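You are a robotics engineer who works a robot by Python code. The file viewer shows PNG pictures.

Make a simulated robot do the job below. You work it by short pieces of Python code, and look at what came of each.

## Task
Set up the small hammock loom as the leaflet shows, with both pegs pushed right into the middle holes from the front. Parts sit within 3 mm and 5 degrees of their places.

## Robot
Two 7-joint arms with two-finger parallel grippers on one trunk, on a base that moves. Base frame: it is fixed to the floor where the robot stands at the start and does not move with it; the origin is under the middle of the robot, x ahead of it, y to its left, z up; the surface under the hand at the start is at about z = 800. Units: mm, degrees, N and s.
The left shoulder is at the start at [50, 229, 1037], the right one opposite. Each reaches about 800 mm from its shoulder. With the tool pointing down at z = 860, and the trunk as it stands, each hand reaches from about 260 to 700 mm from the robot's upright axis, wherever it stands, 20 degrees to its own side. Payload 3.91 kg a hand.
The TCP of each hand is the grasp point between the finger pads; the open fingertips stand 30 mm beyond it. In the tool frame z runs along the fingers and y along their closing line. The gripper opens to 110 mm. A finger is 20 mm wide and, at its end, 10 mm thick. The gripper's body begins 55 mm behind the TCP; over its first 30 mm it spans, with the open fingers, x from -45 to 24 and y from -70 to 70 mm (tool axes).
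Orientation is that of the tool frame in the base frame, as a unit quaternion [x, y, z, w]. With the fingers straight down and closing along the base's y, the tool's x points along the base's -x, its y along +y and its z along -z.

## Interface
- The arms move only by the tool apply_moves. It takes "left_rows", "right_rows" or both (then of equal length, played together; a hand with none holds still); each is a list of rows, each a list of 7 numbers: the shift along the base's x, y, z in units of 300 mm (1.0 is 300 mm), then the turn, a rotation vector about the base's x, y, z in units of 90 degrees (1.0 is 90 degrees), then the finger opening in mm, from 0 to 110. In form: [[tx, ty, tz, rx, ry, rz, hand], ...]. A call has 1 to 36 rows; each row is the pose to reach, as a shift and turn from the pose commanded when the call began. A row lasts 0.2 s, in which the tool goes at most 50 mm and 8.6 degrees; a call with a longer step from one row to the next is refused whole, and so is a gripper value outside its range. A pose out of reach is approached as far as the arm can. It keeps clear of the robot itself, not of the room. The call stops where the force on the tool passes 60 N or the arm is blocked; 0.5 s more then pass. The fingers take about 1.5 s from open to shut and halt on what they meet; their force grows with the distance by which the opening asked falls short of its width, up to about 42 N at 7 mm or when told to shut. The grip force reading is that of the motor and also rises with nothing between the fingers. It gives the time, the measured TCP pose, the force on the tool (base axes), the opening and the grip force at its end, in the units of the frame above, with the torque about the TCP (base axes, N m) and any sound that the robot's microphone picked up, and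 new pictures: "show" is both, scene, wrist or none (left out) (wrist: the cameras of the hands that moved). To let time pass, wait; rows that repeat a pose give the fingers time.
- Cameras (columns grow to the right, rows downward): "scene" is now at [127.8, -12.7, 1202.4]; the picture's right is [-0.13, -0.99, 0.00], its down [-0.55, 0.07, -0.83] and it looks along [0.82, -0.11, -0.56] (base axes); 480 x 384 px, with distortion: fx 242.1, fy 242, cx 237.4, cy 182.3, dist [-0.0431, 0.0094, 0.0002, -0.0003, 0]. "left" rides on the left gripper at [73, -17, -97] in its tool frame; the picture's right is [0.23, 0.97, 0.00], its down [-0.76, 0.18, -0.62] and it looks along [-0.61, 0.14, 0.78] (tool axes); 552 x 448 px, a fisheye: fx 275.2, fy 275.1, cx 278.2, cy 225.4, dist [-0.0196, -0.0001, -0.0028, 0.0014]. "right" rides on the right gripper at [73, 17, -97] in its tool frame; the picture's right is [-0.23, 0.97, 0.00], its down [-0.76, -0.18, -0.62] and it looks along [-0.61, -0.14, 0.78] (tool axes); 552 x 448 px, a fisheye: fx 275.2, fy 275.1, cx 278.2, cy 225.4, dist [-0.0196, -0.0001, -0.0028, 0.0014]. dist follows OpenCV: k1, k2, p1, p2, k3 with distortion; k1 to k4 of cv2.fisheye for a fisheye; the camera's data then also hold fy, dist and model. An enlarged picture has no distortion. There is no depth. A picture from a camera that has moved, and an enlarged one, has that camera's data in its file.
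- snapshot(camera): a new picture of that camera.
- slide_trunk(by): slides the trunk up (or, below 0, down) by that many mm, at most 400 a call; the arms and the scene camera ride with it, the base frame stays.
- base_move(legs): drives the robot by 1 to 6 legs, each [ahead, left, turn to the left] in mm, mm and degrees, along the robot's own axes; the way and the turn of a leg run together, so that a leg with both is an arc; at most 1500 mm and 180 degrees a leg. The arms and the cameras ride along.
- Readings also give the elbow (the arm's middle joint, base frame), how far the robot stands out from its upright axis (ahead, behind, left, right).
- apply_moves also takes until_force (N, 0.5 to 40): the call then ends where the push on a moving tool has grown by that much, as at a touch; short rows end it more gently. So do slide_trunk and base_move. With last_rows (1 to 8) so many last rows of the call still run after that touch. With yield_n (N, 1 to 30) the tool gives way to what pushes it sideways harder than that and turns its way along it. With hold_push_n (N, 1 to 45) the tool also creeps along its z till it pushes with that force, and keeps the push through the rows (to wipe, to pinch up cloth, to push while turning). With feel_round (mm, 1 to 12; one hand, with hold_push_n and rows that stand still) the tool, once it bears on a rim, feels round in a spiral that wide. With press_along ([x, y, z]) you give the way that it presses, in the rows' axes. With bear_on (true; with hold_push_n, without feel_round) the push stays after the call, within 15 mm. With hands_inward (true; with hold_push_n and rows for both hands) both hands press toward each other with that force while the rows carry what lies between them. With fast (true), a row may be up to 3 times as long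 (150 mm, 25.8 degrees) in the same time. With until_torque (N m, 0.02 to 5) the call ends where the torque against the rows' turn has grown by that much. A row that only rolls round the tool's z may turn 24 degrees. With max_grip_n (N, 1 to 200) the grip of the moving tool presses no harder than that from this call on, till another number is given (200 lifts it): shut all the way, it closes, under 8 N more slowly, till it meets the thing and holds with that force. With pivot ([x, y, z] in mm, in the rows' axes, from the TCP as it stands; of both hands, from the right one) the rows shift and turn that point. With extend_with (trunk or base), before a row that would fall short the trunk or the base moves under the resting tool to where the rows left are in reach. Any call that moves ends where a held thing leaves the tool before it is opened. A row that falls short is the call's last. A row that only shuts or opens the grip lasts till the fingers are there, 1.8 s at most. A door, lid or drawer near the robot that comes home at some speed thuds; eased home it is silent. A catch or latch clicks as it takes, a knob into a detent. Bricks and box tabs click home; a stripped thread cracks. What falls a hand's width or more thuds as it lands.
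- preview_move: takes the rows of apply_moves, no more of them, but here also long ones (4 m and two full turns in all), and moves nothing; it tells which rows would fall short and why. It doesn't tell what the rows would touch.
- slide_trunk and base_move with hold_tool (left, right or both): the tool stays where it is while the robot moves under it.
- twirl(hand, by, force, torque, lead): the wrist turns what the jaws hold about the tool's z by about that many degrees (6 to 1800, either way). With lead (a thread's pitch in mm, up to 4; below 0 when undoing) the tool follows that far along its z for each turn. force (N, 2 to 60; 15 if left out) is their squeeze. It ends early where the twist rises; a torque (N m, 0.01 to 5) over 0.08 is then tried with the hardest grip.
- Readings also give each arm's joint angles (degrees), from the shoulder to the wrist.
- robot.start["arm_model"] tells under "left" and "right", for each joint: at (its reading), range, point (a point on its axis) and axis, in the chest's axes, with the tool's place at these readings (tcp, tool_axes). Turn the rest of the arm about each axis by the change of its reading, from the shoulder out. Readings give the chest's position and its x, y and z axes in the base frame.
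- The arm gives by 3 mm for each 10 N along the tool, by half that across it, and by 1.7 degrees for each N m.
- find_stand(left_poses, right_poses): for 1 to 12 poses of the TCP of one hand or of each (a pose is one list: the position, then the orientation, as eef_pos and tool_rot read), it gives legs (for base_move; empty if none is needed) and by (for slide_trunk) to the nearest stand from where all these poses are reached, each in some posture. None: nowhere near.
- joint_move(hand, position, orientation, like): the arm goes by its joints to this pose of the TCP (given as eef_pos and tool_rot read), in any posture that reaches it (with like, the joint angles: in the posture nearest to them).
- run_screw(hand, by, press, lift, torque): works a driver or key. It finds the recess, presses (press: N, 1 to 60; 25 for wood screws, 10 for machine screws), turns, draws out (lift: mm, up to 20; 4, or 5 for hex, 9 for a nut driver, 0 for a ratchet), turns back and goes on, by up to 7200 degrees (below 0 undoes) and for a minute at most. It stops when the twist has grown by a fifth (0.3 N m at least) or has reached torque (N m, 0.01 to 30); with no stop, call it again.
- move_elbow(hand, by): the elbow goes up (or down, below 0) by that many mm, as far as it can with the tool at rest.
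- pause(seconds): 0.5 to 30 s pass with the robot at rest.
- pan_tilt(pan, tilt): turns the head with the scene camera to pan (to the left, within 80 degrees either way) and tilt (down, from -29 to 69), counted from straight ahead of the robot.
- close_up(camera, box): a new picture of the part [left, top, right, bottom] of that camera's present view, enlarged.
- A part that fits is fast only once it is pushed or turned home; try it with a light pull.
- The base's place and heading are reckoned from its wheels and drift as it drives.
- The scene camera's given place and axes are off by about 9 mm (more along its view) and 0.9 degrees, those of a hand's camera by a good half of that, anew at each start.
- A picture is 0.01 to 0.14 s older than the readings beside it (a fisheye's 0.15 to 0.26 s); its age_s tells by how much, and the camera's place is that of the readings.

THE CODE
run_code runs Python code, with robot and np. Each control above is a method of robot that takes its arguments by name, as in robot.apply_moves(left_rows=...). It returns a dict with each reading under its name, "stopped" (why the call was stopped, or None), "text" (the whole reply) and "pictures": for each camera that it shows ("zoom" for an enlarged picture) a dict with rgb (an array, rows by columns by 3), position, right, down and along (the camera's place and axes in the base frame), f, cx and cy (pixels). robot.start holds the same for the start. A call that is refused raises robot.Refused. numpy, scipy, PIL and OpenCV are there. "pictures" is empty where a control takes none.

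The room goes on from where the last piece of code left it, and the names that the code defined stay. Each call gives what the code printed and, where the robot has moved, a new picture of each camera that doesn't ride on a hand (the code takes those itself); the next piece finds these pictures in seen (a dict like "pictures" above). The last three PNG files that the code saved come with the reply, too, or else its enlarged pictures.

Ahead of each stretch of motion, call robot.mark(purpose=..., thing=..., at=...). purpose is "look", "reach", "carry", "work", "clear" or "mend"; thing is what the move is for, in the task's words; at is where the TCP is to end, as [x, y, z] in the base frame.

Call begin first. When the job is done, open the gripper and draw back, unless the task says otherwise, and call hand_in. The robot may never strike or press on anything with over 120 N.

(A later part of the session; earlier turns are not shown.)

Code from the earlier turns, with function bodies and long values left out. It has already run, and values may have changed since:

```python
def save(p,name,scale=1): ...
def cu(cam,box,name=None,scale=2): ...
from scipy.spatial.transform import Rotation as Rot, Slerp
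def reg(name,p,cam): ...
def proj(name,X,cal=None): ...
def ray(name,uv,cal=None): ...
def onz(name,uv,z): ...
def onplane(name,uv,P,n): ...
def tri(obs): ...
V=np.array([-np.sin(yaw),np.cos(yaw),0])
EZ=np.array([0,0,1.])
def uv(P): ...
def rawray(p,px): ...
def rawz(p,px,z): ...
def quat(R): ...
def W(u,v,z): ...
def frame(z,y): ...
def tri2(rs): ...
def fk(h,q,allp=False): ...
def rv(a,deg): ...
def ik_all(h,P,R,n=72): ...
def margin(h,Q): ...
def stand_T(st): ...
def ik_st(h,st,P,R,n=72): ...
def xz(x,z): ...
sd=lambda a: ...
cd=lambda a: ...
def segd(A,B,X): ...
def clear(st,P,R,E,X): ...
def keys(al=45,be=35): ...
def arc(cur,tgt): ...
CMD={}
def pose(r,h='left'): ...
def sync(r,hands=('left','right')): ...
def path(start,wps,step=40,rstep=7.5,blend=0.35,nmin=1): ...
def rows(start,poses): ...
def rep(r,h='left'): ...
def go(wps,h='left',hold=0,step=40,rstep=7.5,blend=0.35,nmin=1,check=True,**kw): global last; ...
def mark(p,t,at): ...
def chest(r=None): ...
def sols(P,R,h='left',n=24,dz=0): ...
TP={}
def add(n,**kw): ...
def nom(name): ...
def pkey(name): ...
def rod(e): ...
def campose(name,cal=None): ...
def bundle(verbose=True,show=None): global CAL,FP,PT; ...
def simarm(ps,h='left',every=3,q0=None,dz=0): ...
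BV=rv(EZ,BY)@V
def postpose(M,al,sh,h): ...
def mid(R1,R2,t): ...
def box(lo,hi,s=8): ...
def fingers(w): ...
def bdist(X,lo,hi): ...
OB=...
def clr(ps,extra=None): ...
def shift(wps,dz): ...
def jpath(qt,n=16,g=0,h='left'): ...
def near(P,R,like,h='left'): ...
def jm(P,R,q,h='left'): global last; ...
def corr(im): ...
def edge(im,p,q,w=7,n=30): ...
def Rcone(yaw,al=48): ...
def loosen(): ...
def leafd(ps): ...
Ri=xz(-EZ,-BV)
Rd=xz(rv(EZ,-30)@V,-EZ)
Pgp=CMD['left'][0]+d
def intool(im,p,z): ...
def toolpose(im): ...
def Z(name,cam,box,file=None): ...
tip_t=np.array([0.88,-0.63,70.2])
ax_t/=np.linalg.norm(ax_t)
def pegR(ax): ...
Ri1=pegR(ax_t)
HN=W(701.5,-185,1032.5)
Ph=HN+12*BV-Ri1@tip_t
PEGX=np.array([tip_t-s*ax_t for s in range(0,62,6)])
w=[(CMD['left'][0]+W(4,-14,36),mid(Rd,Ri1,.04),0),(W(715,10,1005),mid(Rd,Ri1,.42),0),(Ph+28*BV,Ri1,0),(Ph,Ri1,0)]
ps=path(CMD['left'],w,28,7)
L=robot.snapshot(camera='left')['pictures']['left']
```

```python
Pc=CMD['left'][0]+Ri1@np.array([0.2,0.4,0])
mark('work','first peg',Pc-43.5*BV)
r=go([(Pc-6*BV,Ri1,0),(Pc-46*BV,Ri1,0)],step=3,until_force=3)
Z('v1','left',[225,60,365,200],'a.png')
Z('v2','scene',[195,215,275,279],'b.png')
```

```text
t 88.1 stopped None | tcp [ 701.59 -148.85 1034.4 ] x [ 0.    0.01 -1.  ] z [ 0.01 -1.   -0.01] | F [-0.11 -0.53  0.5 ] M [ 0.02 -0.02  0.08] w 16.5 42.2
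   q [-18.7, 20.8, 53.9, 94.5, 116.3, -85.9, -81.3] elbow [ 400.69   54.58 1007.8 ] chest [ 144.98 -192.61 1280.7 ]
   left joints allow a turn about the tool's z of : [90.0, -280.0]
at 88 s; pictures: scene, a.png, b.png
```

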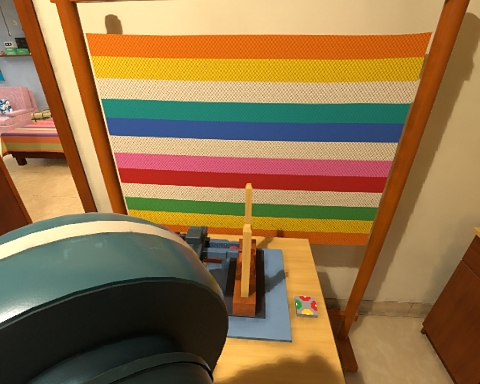

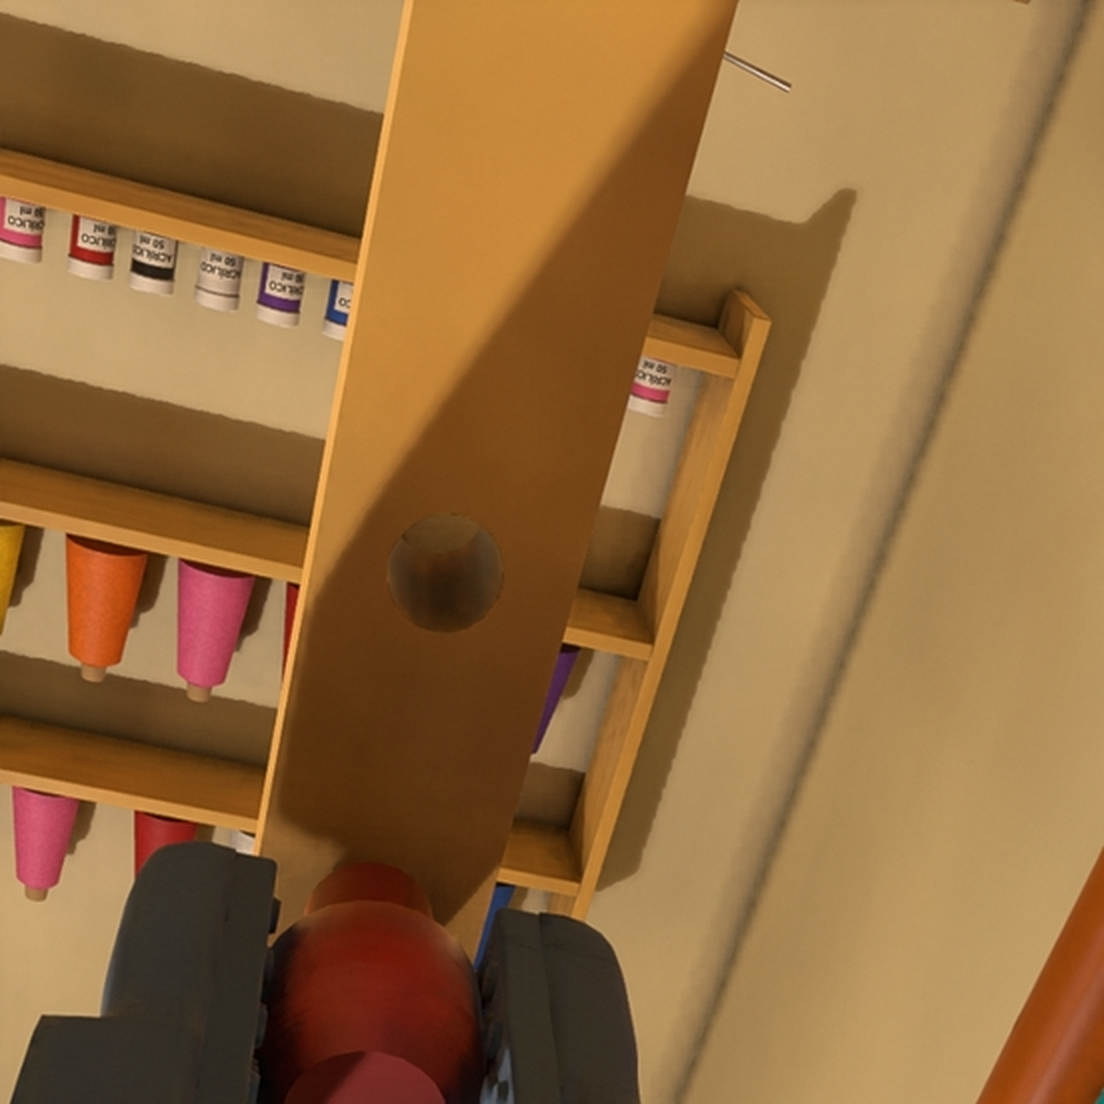

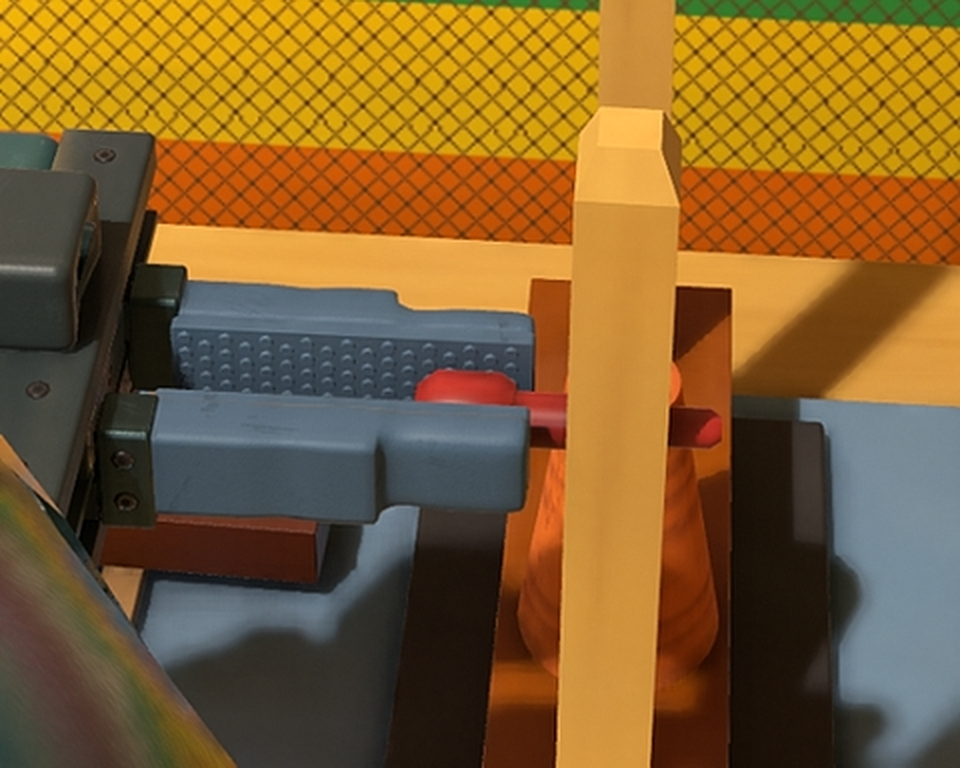

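```python
OB['peg1']=((692,-184,1023),(712,-152,1043))
Rd2=xz(V,-EZ); PEGR=W(689.25,69.2,875.0)
Pgp2=PEGR+(Pgp-W(690.19,129.12,875.0))+Rd@np.array([1.8,-1.75,0]); print(uv(Pgp2))
Pb=Pc-44*BV
w=[(Pb+45*BV,Ri1,32),(W(700,-10,1020),mid(Ri1,Rd2,.6),32),(Pgp2+116*EZ,Rd2,32)]
ps=path([Pb,Ri1,32],w,30,7); clr(ps); leafd(ps); q=simarm(ps)
HF=W(901.5,-186.6,1032.5)
w5=[(Pgp2,Rd2,32),(Pgp2+60*EZ,Rd2,17),(HF+BV*110,Ri,17),(HF+BV*38,Ri,17)]
ps2=path([Pgp2+36*EZ,Rd2,32],w5,30,7,blend=0); leafd(ps2); simarm(ps2,q0=q,dz=-80)
```

```text
[688.83  68.58 881.58]
{'postF': [(161, 0), (166, 0)], 'pin': [(144, 0), (126, 0)], 'base': [(133, 0), (155, 0)], 'pegs': [(64, 1), (92, 15)], 'bar': [(179, 0), (193, 15)], 'postN': [(104, 0), (20, 0)], 'cone': [(110, 0), (88, 0)], 'peg1': [(74, 0), (6, 0)]}
leaflet 48 15
0 [-20  22  56  93 118 -88 -82] E [ 402.   60. 1011.] W [ 701.   57. 1036.] T [ 702. -133. 1034.] leaf 166 pn 249 jump 2
3 [-27  26  62  94 113 -92 -79] E [ 403.   96. 1035.] W [ 701.  105. 1074.] T [ 702.  -80. 1031.] leaf 121 pn 296 jump 3
6 [-35  32  65  99 102 -93 -74] E [ 407.  132. 1067.] W [ 700.  113. 1130.] T [ 701.  -46. 1025.] leaf 117 pn 304 jump 4
9 [-42  36  67 104  91 -95 -69] E [ 413.  157. 1099.] W [ 699.  103. 1172.] T [ 699.  -10. 1019.] leaf 135 pn 301 jump 4
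12 [-50  40  67 108  79 -97 -66] E [ 414.  178. 1131.] W [ 694.   86. 1190.] T [ 694.   32. 1008.] leaf 153 pn 289 jump 4
15 [-58  42  66 111  68 -97 -62] E [ 416.  191. 1158.] W [ 689.   69. 1188.] T [689.  69. 998.] leaf 164 pn 272 jump 2
leaflet 46 4
0 [-58  42  63 110  67 -94 -62] E [ 415.  191. 1078.] W [ 689.   69. 1093.] T [689.  69. 903.] leaf 125 pn 260 jump 3
3 [-59  44  70 111  72 -99 -62] E [ 422.  194. 1088.] W [ 692.   71. 1133.] T [692.  66. 943.] leaf 129 pn 263 jump 4
6 [-50  49  70  97  86 -97 -68] E [ 458.  176. 1074.] W [ 741.  101. 1141.] T [741.  33. 964.] leaf 103 pn 297 jump 5
9 [-39  54  66  81 101 -94 -75] E [ 496.  154. 1067.] W [ 790.  128. 1125.] T [789.   1. 984.] leaf 86 pn 325 jump 6
12 [-23  59  54  61 116 -94 -83] E [ 539.  121. 1063.] W [ 838.  137. 1090.] T [ 837.  -32. 1005.] leaf 97 pn 320 jump 7
15 [   8   62   34   35  124 -100  -93] E [ 594.   61. 1070.] W [ 887.  123. 1047.] T [ 886.  -65. 1025.] leaf 149 pn 269 jump 13
18 [ 20  56  29  37 121 -95 -91] E [ 606.   20. 1053.] W [ 903.   56. 1032.] T [ 902. -134. 1032.] leaf 199 pn 221 jump 7
19 [ 20  55  28  39 121 -93 -90] E [ 604.   16. 1048.] W [ 903.   41. 1032.] T [ 902. -149. 1032.] leaf 205 pn 215 jump 2
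at 88 s; pictures: none, as the robot has not moved
```

```python
mark('clear','first peg',Pb+45*BV)
r=go([(Pb,Ri1,0)])
r=go([(Pb,Ri1,32)])
mark('reach','second peg',Pgp2)
r=go(w,step=30,rstep=7)
r=robot.slide_trunk(by=-80); last=r; rep(r); CMD['left'][0]=CMD['left'][0]-80*EZ
Z('w1','left',[190,90,370,270],'a.png')
Z('w2','scene',[195,185,275,265],'b.png')
print(uv(TP['w1'][0]),uv(CMD['left'][0]))
```

```text
t 88.6 stopped None | tcp [ 701.87 -146.26 1034.7 ] x [ 0.    0.01 -1.  ] z [ 0.01 -1.   -0.01] | F [-0.95 -0.97 -0.2 ] M [ 0.04  0.03 -0.02] w 16.5 42.2
   q [-18.9, 20.8, 54.2, 94.4, 116.4, -86.2, -81.4] elbow [ 402.46   52.44 1008.2 ] chest [ 144.96 -192.51 1280.7 ]
   left joints allow a turn about the tool's z of : [90.0, -280.0]
t 89.4 stopped None | tcp [ 701.87 -146.26 1034.7 ] x [ 0.    0.01 -1.  ] z [ 0.01 -1.   -0.01] | F [-0.02 -0.51 -0.7 ] M [ 0.01  0.02 -0.02] w 32.5 0.0
   q [-18.9, 20.8, 54.2, 94.4, 116.5, -86.2, -81.4] elbow [ 402.46   52.44 1008.2 ] chest [ 144.98 -192.61 1280.7 ]
   left_mean force : [-0.07, -0.16, -0.09]
   right_mean force : [-0.1, -0.25, -0.02]
   left joints allow a turn about the tool's z of : [90.0, -280.0]
t 93.1 stopped None | tcp [688.42  70.39 998.2 ] x [-0.  1. -0.] z [-0. -0. -1.] | F [ 0.58 -0.41 -0.4 ] M [-0.   -0.03  0.06] w 32.5 0.0
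   q [-54.6, 41.3, 65.8, 110.3, 65.9, -99.4, -63.6] elbow [ 415.48  182.48 1148.4 ] chest [ 144.86 -192.53 1281.  ]
   left joints allow a turn about the tool's z of : [110.0, -240.0]
t 94.6 stopped None | tcp [689.66  69.68 917.8 ] x [-0.  1. -0.] z [-0. -0. -1.] | F [-0.12  0.08  0.6 ] M [-0.02 -0.02  0.  ] w 32.5 0.0
   q [-54.9, 41.3, 65.8, 110.4, 66.1, -99.2, -63.4] elbow [ 414.79  182.97 1065.5 ] chest [ 143.99 -193.99 1201.  ]
[689.18  70.03 918.2 ] [688.83  68.58 917.58]
at 95 s; pictures: scene, a.png, b.png
```

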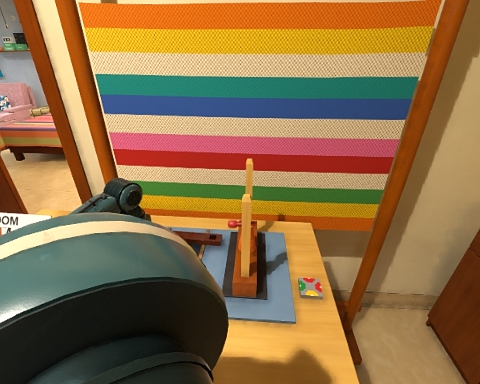

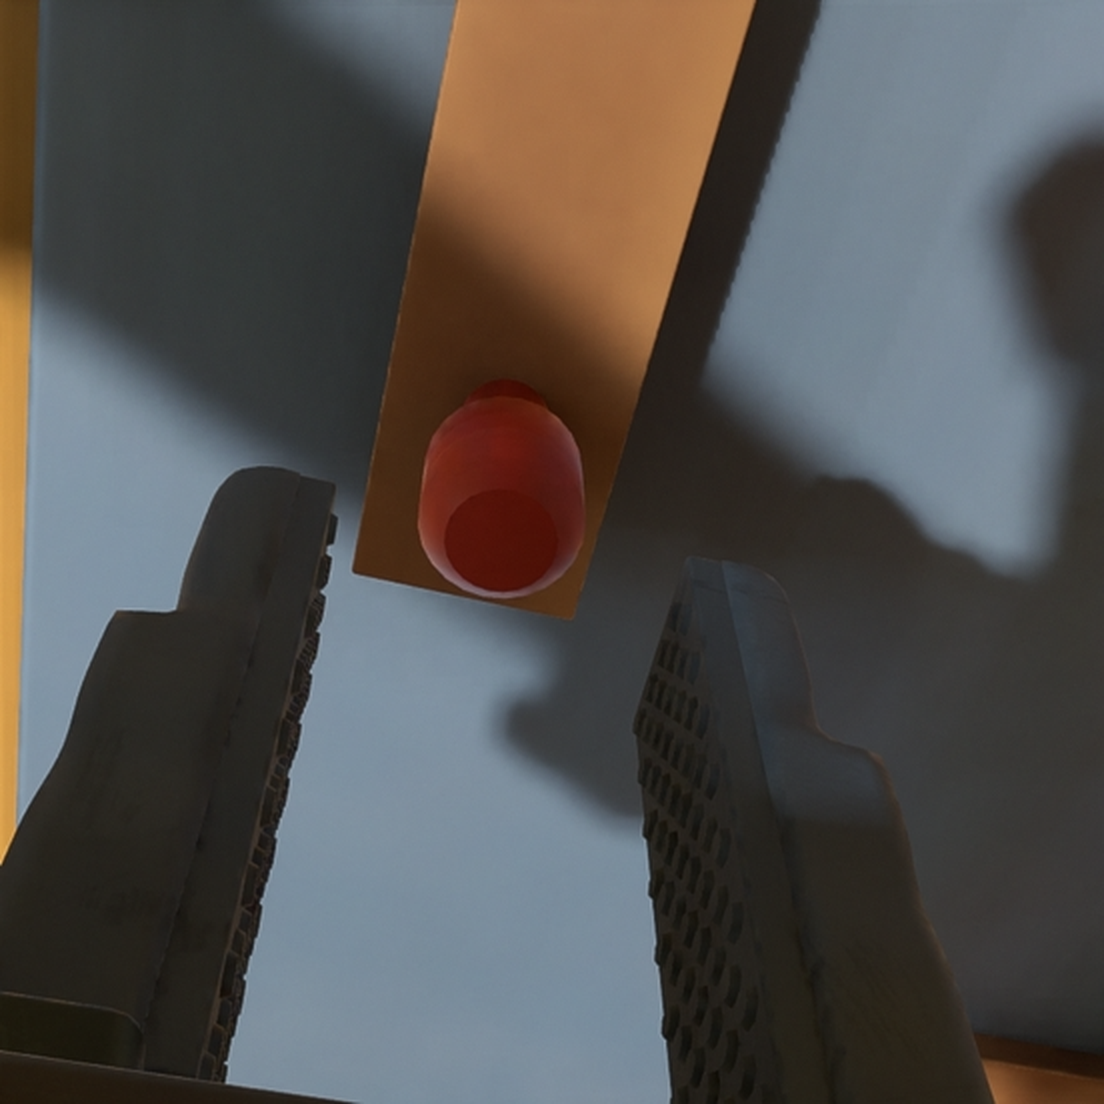

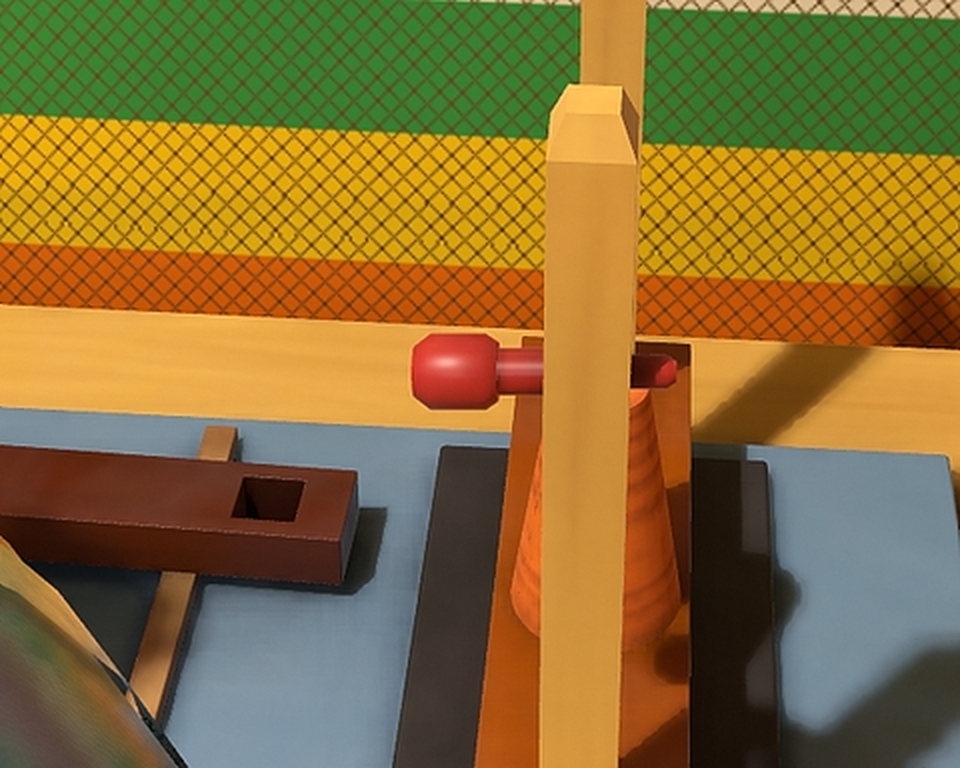

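```python
pt=intool('w1',(501,541),43); print(pt,intool('r1',(496,557),45)); assert np.hypot(*pt[:2])<4
Pgp2=CMD['left'][0]+Rd2@(pt-np.array([0.3,0.3,7]))
mark('reach','second peg',Pgp2)
r=go([(Pgp2+20*EZ,Rd2,29),(Pgp2,Rd2,27)],step=12)
Z('x0','left',[225,105,335,215],'b.png')
r=go([(Pgp2,Rd2,0)])
assert 14<r['left_width']<20
mark('carry','second peg',HF+38*BV)
r=go([(Pgp2+42*EZ,Rd2,0)],step=10)
Z('x1','left',[225,105,335,215],'a.png')
```

```text
[ 0.35  0.23 43.  ] [-2.63  0.27 45.  ]
t 96.0 stopped None | tcp [690.25  69.78 882.7 ] x [-0.  1. -0.] z [-0. -0. -1.] | F [-0.31 -0.56 -0.3 ] M [ 0.   -0.01 -0.02] w 28.5 0.0
   q [-53.5, 40.2, 60.0, 107.9, 63.1, -94.2, -64.5] elbow [ 410.78  181.49 1060.2 ] chest [ 144.11 -194.08 1201.  ]
   left joints allow a turn about the tool's z of : [110.0, -250.0]
t 96.5 stopped None | tcp [690.25  69.78 882.6 ] x [-0.  1. -0.] z [-0. -0. -1.] | F [-0.1  -0.62 -0.4 ] M [0.01 0.01 0.02] w 16.4 42.7
   q [-53.5, 40.2, 60.0, 107.9, 63.1, -94.2, -64.5] elbow [ 410.78  181.49 1060.2 ] chest [ 144.11 -194.08 1201.  ]
   left_mean force : [0.18, 0.32, -0.12]
   right_mean force : [-0.05, -0.09, -0.26]
   left joints allow a turn about the tool's z of : [110.0, -250.0]
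t 98.0 stopped None | tcp [687.87  69.48 924.1 ] x [-0.  1. -0.] z [-0. -0. -1.] | F [0.46 0.28 0.4 ] M [-0.01  0.01  0.03] w 16.4 41.7
   q [-54.9, 41.5, 66.7, 110.8, 66.5, -100.2, -63.3] elbow [ 414.59  184.76 1069.  ] chest [ 144.11 -194.08 1201.  ]
   left joints allow a turn about the tool's z of : [110.0, -240.0]
at 98 s; pictures: scene, b.png, a.png
```

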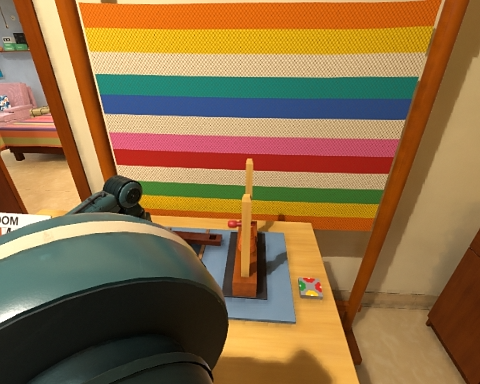

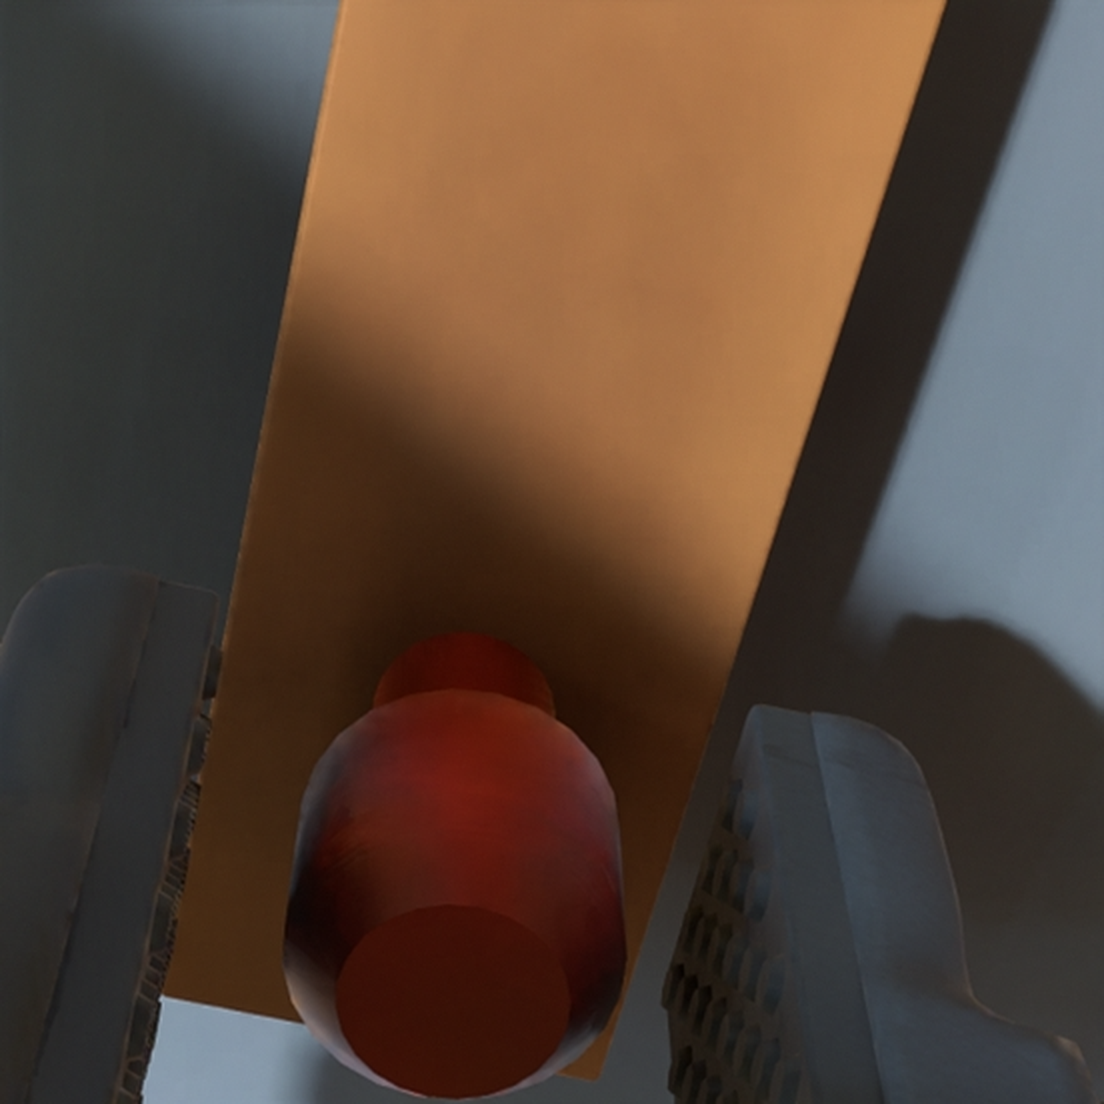

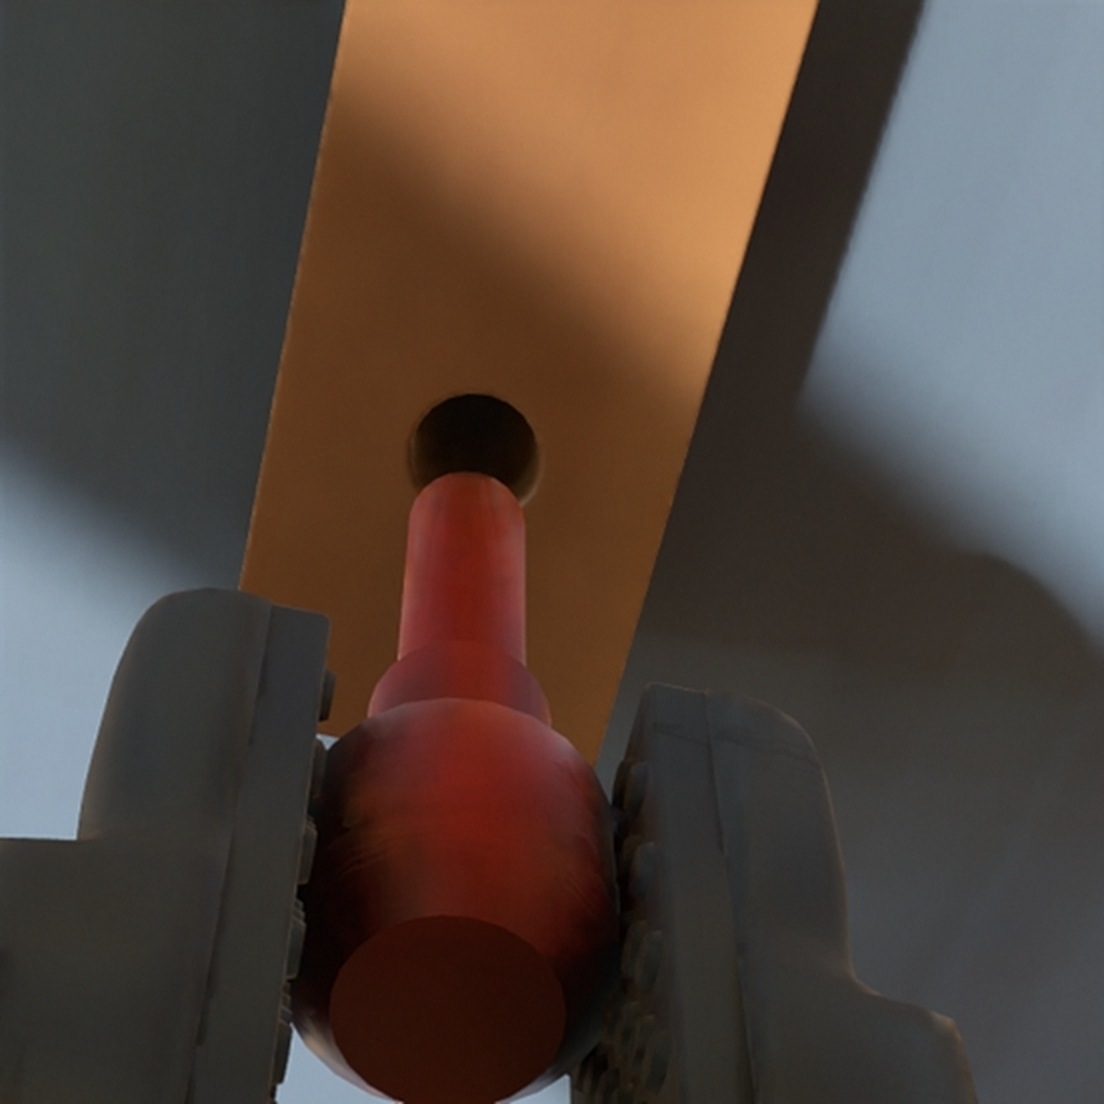

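```python
top=intool('x1',(448,1013),7.5); tip_t=intool('x1',(466,525),68.4); ax_t=(tip_t-top)/np.linalg.norm(tip_t-top); tip_t=tip_t+1.6*ax_t; print(top,intool('x1',(459,724),38.8),tip_t)
Ri2=pegR(ax_t); HF=W(901.5,-187,1032.3); Ph=HF+12*BV-Ri2@tip_t
OB['pegs']=((674,44,810),(706,156,845))
w=[(W(760,-15,995),mid(Rd2,Ri2,.35),0),(Ph+22*BV,Ri2,0),(Ph,Ri2,0)]
ps=path(CMD['left'],w,28,7); clr(ps,PEGX); leafd(ps); simarm(ps)
print([uv(P+R@tip_t).round().tolist() for P,R,g in ps[:4]])
r=go(w,step=28,rstep=7,hold=1)
Z('y1','left',[225,60,365,200],'a.png')
Z('y2','scene',[195,160,275,224],'b.png')
```

```text
[ 0.2  -0.07  7.5 ] [-0.15 -0.07 38.8 ] [-0.46 -0.11 70.  ]
{'postF': [(133, 14), (49, 14), (9, 14)], 'pin': [(166, 14), (136, 10), (101, 8)], 'base': [(158, 14), (152, 9), (117, 7)], 'pegs': [(140, 0), (56, 0), (16, 0)], 'bar': [(92, 13), (149, 6), (133, 6)], 'postN': [(158, 6), (141, 6), (129, 6)], 'cone': [(134, 14), (101, 10), (66, 9)], 'peg1': [(131, 5), (122, 6), (128, 7)]}
leaflet 49 0
0 [ -53   43   68  109   69 -100  -64] E [ 422.  183. 1067.] W [ 696.   71. 1121.] T [696.  60. 931.] leaf 126 pn 262 jump 3
3 [ -42   49   69   99   84 -102  -64] E [ 468.  160. 1055.] W [ 742.   82. 1151.] T [741.   7. 976.] leaf 115 pn 279 jump 5
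6 [-30  53  64  84  97 -98 -69] E [ 506.  135. 1049.] W [ 790.  101. 1142.] T [ 789.  -29. 1003.] leaf 107 pn 300 jump 6
9 [-13  56  54  64 108 -97 -79] E [ 546.   98. 1045.] W [ 841.  118. 1099.] T [ 840.  -53. 1016.] leaf 119 pn 299 jump 7
12 [  15   60   38   34  115 -102  -91] E [ 600.   42. 1065.] W [ 892.  112. 1047.] T [ 891.  -77. 1029.] leaf 167 pn 251 jump 12
14 [  24   58   34   29  113 -102  -93] E [ 612.   18. 1066.] W [ 904.   85. 1035.] T [ 902. -105. 1033.] leaf 194 pn 224 jump 5
[[696.0, 55.0, 861.0], [711.0, 30.0, 877.0], [726.0, 4.0, 894.0], [741.0, -20.0, 912.0]]
t 101.4 stopped None | tcp [ 901.7  -104.41 1033.1 ] x [ 0.    0.01 -1.  ] z [-0.01 -1.   -0.01] | F [-0.56 -0.3   0.3 ] M [-0.01  0.03  0.02] w 16.4 41.4
   q [21.6, 58.4, 32.0, 31.0, 117.4, -100.1, -92.6] elbow [ 608.46   25.98 1063.2 ] chest [ 144.21 -194.06 1200.7 ]
   left joints allow a turn about the tool's z of : [80.0, -270.0]
at 101 s; pictures: scene, a.png, b.png
```

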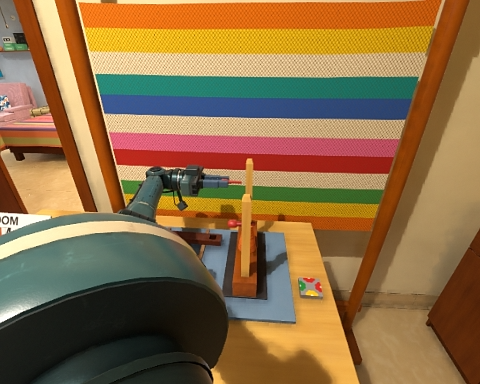

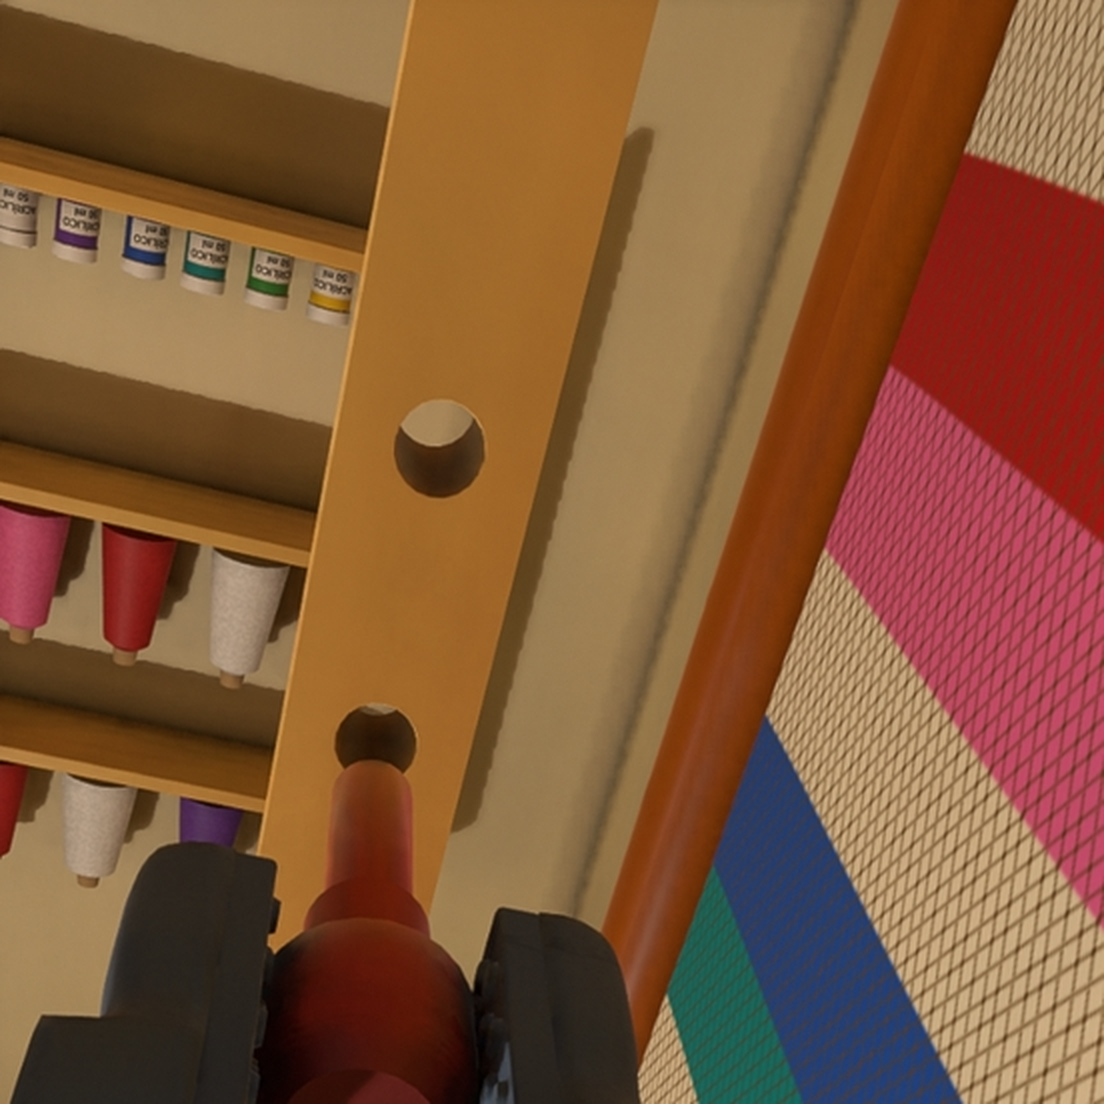

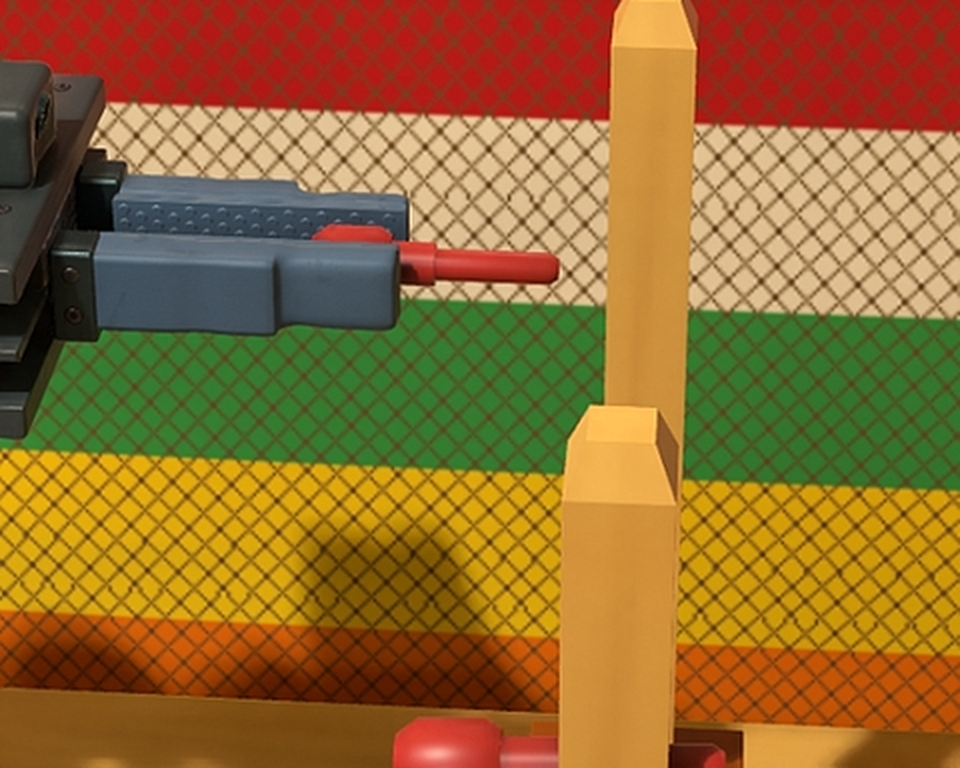

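```python
z=82.0; a,b=intool('y1',(439,448),z),intool('y1',(375,744),z); d=b-(tip_t+ax_t*(z-tip_t[2])); print(a,b,np.linalg.norm(a-b),d)
assert np.hypot(d[0],d[1])<2
Pc=CMD['left'][0]+Ri2@np.array([d[0],d[1],0])
mark('work','second peg',Pc-43.5*BV)
r=go([(Pc-6*BV,Ri2,0),(Pc-44.8*BV,Ri2,0)],step=3,until_force=3)
Z('z1','left',[225,60,365,200],'a.png')
Z('z2','scene',[195,160,275,224],'b.png')
```

```text
[29.54 -0.06 82.  ] [-0.46  0.04 82.  ] 30.002268565346135 [0.12 0.16 0.  ]
t 104.9 stopped None | tcp [ 901.37 -148.47 1033.8 ] x [ 0.    0.01 -1.  ] z [-0.01 -1.   -0.01] | F [ 0.36  0.87 -0.5 ] M [ 0.03  0.   -0.03] w 16.4 41.3
   q [21.3, 53.9, 31.6, 39.7, 116.2, -94.3, -88.6] elbow [ 602.92   12.99 1047.1 ] chest [ 144.11 -194.08 1200.7 ]
   left joints allow a turn about the tool's z of : [80.0, -270.0]
at 105 s; pictures: scene, a.png, b.png
```

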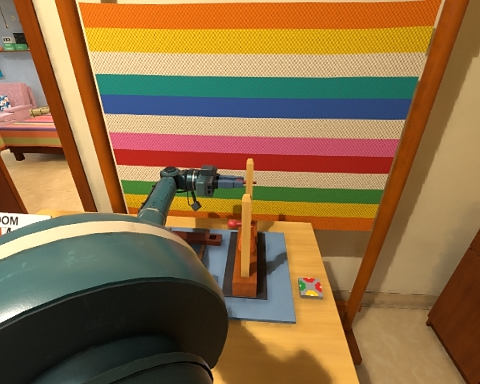

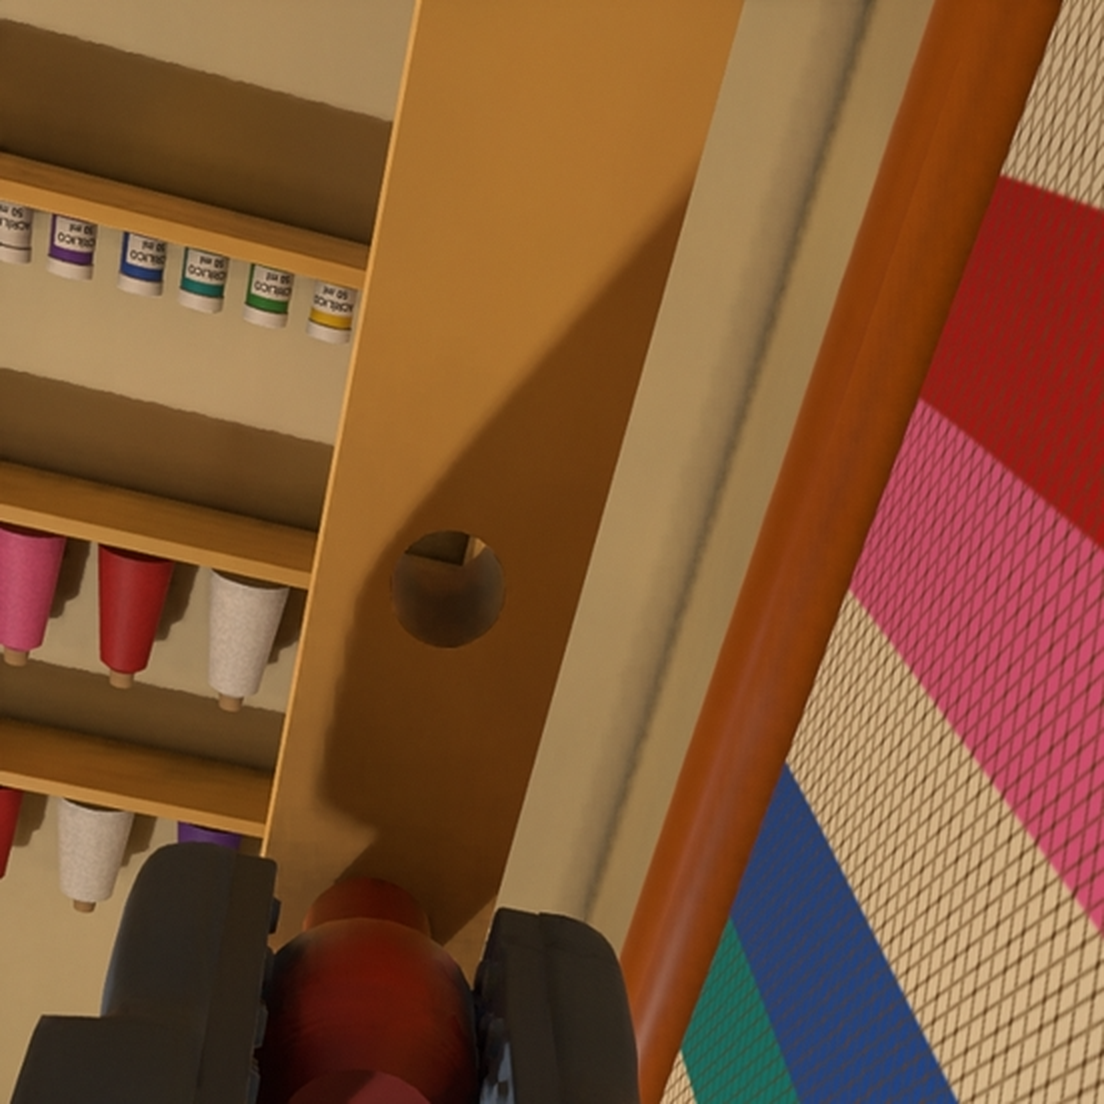

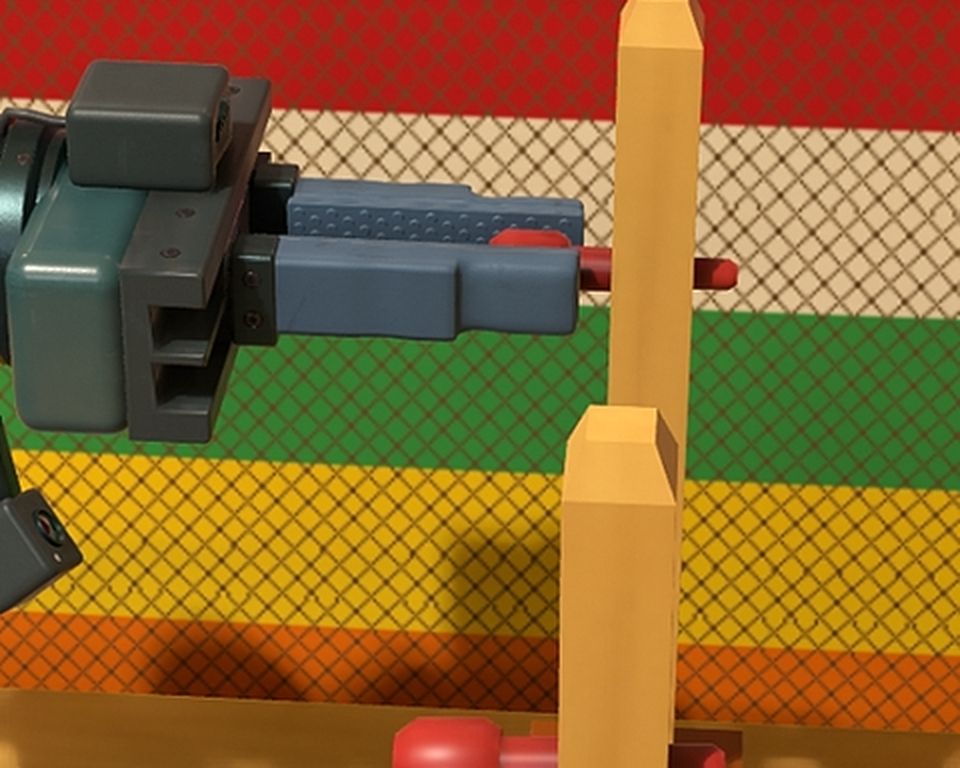

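```python
OB['peg2']=((892,-186,1023),(912,-154,1043))
BARC=W(879.4,17.5,839.2); Rb=xz(rv(EZ,-2.55)@V,-EZ); Pgb=BARC+9*EZ
Pb=Pc-44*BV
w=[(Pb+40*BV,Ri2,34),(W(888,-55,1000),mid(Ri2,Rb,.45),50),(Pgb+80*EZ,Rb,58)]
ps=path([Pb,Ri2,32],w,28,7); clr(ps); leafd(ps); q=simarm(ps)
print(robot.preview_move(left_rows=rows(CMD['left'],ps))['text'])
mark('clear','second peg',Pb+40*BV)
r=go([(Pb,Ri2,32)])
if r['left_width']<29: r=go([(Pb,Ri2,32)])
mark('reach','crossbar',Pgb)
r=go(w,step=28,rstep=7,hold=1)
L=robot.snapshot(camera='left')['pictures']['left']; save(L,'l.png',2)
Z('A4','left',[150,0,430,280],'a.png')
Z('A5','scene',[190,150,290,240],'b.png')
```

```text
{'postF': [(103, 0), (18, 0)], 'pin': [(141, 0), (124, 0)], 'base': [(130, 0), (136, 6)], 'pegs': [(173, 15), (146, 15)], 'bar': [(91, 0), (61, 15)], 'postN': [(156, 0), (162, 0)], 'cone': [(107, 0), (87, 0)], 'peg1': [(140, 0), (157, 5)], 'peg2': [(73, 0), (6, 0)]}
leaflet 213 6
0 [ 22  55  32  36 116 -96 -90] E [ 606.   14. 1052.] W [ 904.   54. 1034.] T [ 902. -136. 1032.] leaf 204 pn 216 jump 3
3 [ 15  62  30  37 114 -98 -90] E [ 603.   45. 1073.] W [ 900.   93. 1067.] T [ 898.  -91. 1022.] leaf 170 pn 249 jump 4
6 [  2  68  30  46 108 -94 -86] E [ 594.   77. 1094.] W [ 893.   94. 1111.] T [ 891.  -64. 1005.] leaf 147 pn 274 jump 4
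9 [ -6  71  31  53  97 -93 -83] E [ 589.   92. 1108.] W [ 888.   77. 1134.] T [886. -36. 981.] leaf 141 pn 277 jump 4
12 [-14  75  28  59  87 -89 -78] E [ 588.  101. 1126.] W [ 884.   47. 1135.] T [882.  -7. 952.] leaf 143 pn 268 jump 3
15 [-18  78  19  62  80 -86 -72] E [ 592.  102. 1142.] W [ 879.   17. 1118.] T [879.  17. 928.] leaf 150 pn 251 jump 2
every row is in reach
t 105.5 stopped None | tcp [ 901.81 -147.48 1033.6 ] x [ 0.    0.01 -1.  ] z [-0.   -1.   -0.01] | F [-0.9  -0.05 -0.1 ] M [-0.02 -0.02  0.  ] w 32.4 0.0
   q [21.2, 54.0, 31.7, 39.6, 116.2, -94.4, -88.7] elbow [ 602.92   12.99 1047.1 ] chest [ 144.11 -194.08 1200.7 ]
   left joints allow a turn about the tool's z of : [80.0, -270.0]
t 109.6 stopped None | tcp [878.9   17.91 927.7 ] x [ 0.05  1.   -0.  ] z [ 0. -0. -1.] | F [-0.2  -0.03  0.6 ] M [0.02 0.01 0.  ] w 58.7 0.0
   q [-19.4, 78.8, 20.0, 62.5, 80.7, -85.3, -72.4] elbow [ 591.57  103.86 1146.7 ] chest [ 145.49 -192.02 1203.1 ]
   left joints allow a turn about the tool's z of : [100.0, -250.0]
at 110 s; pictures: scene, l.png, a.png, b.png
```

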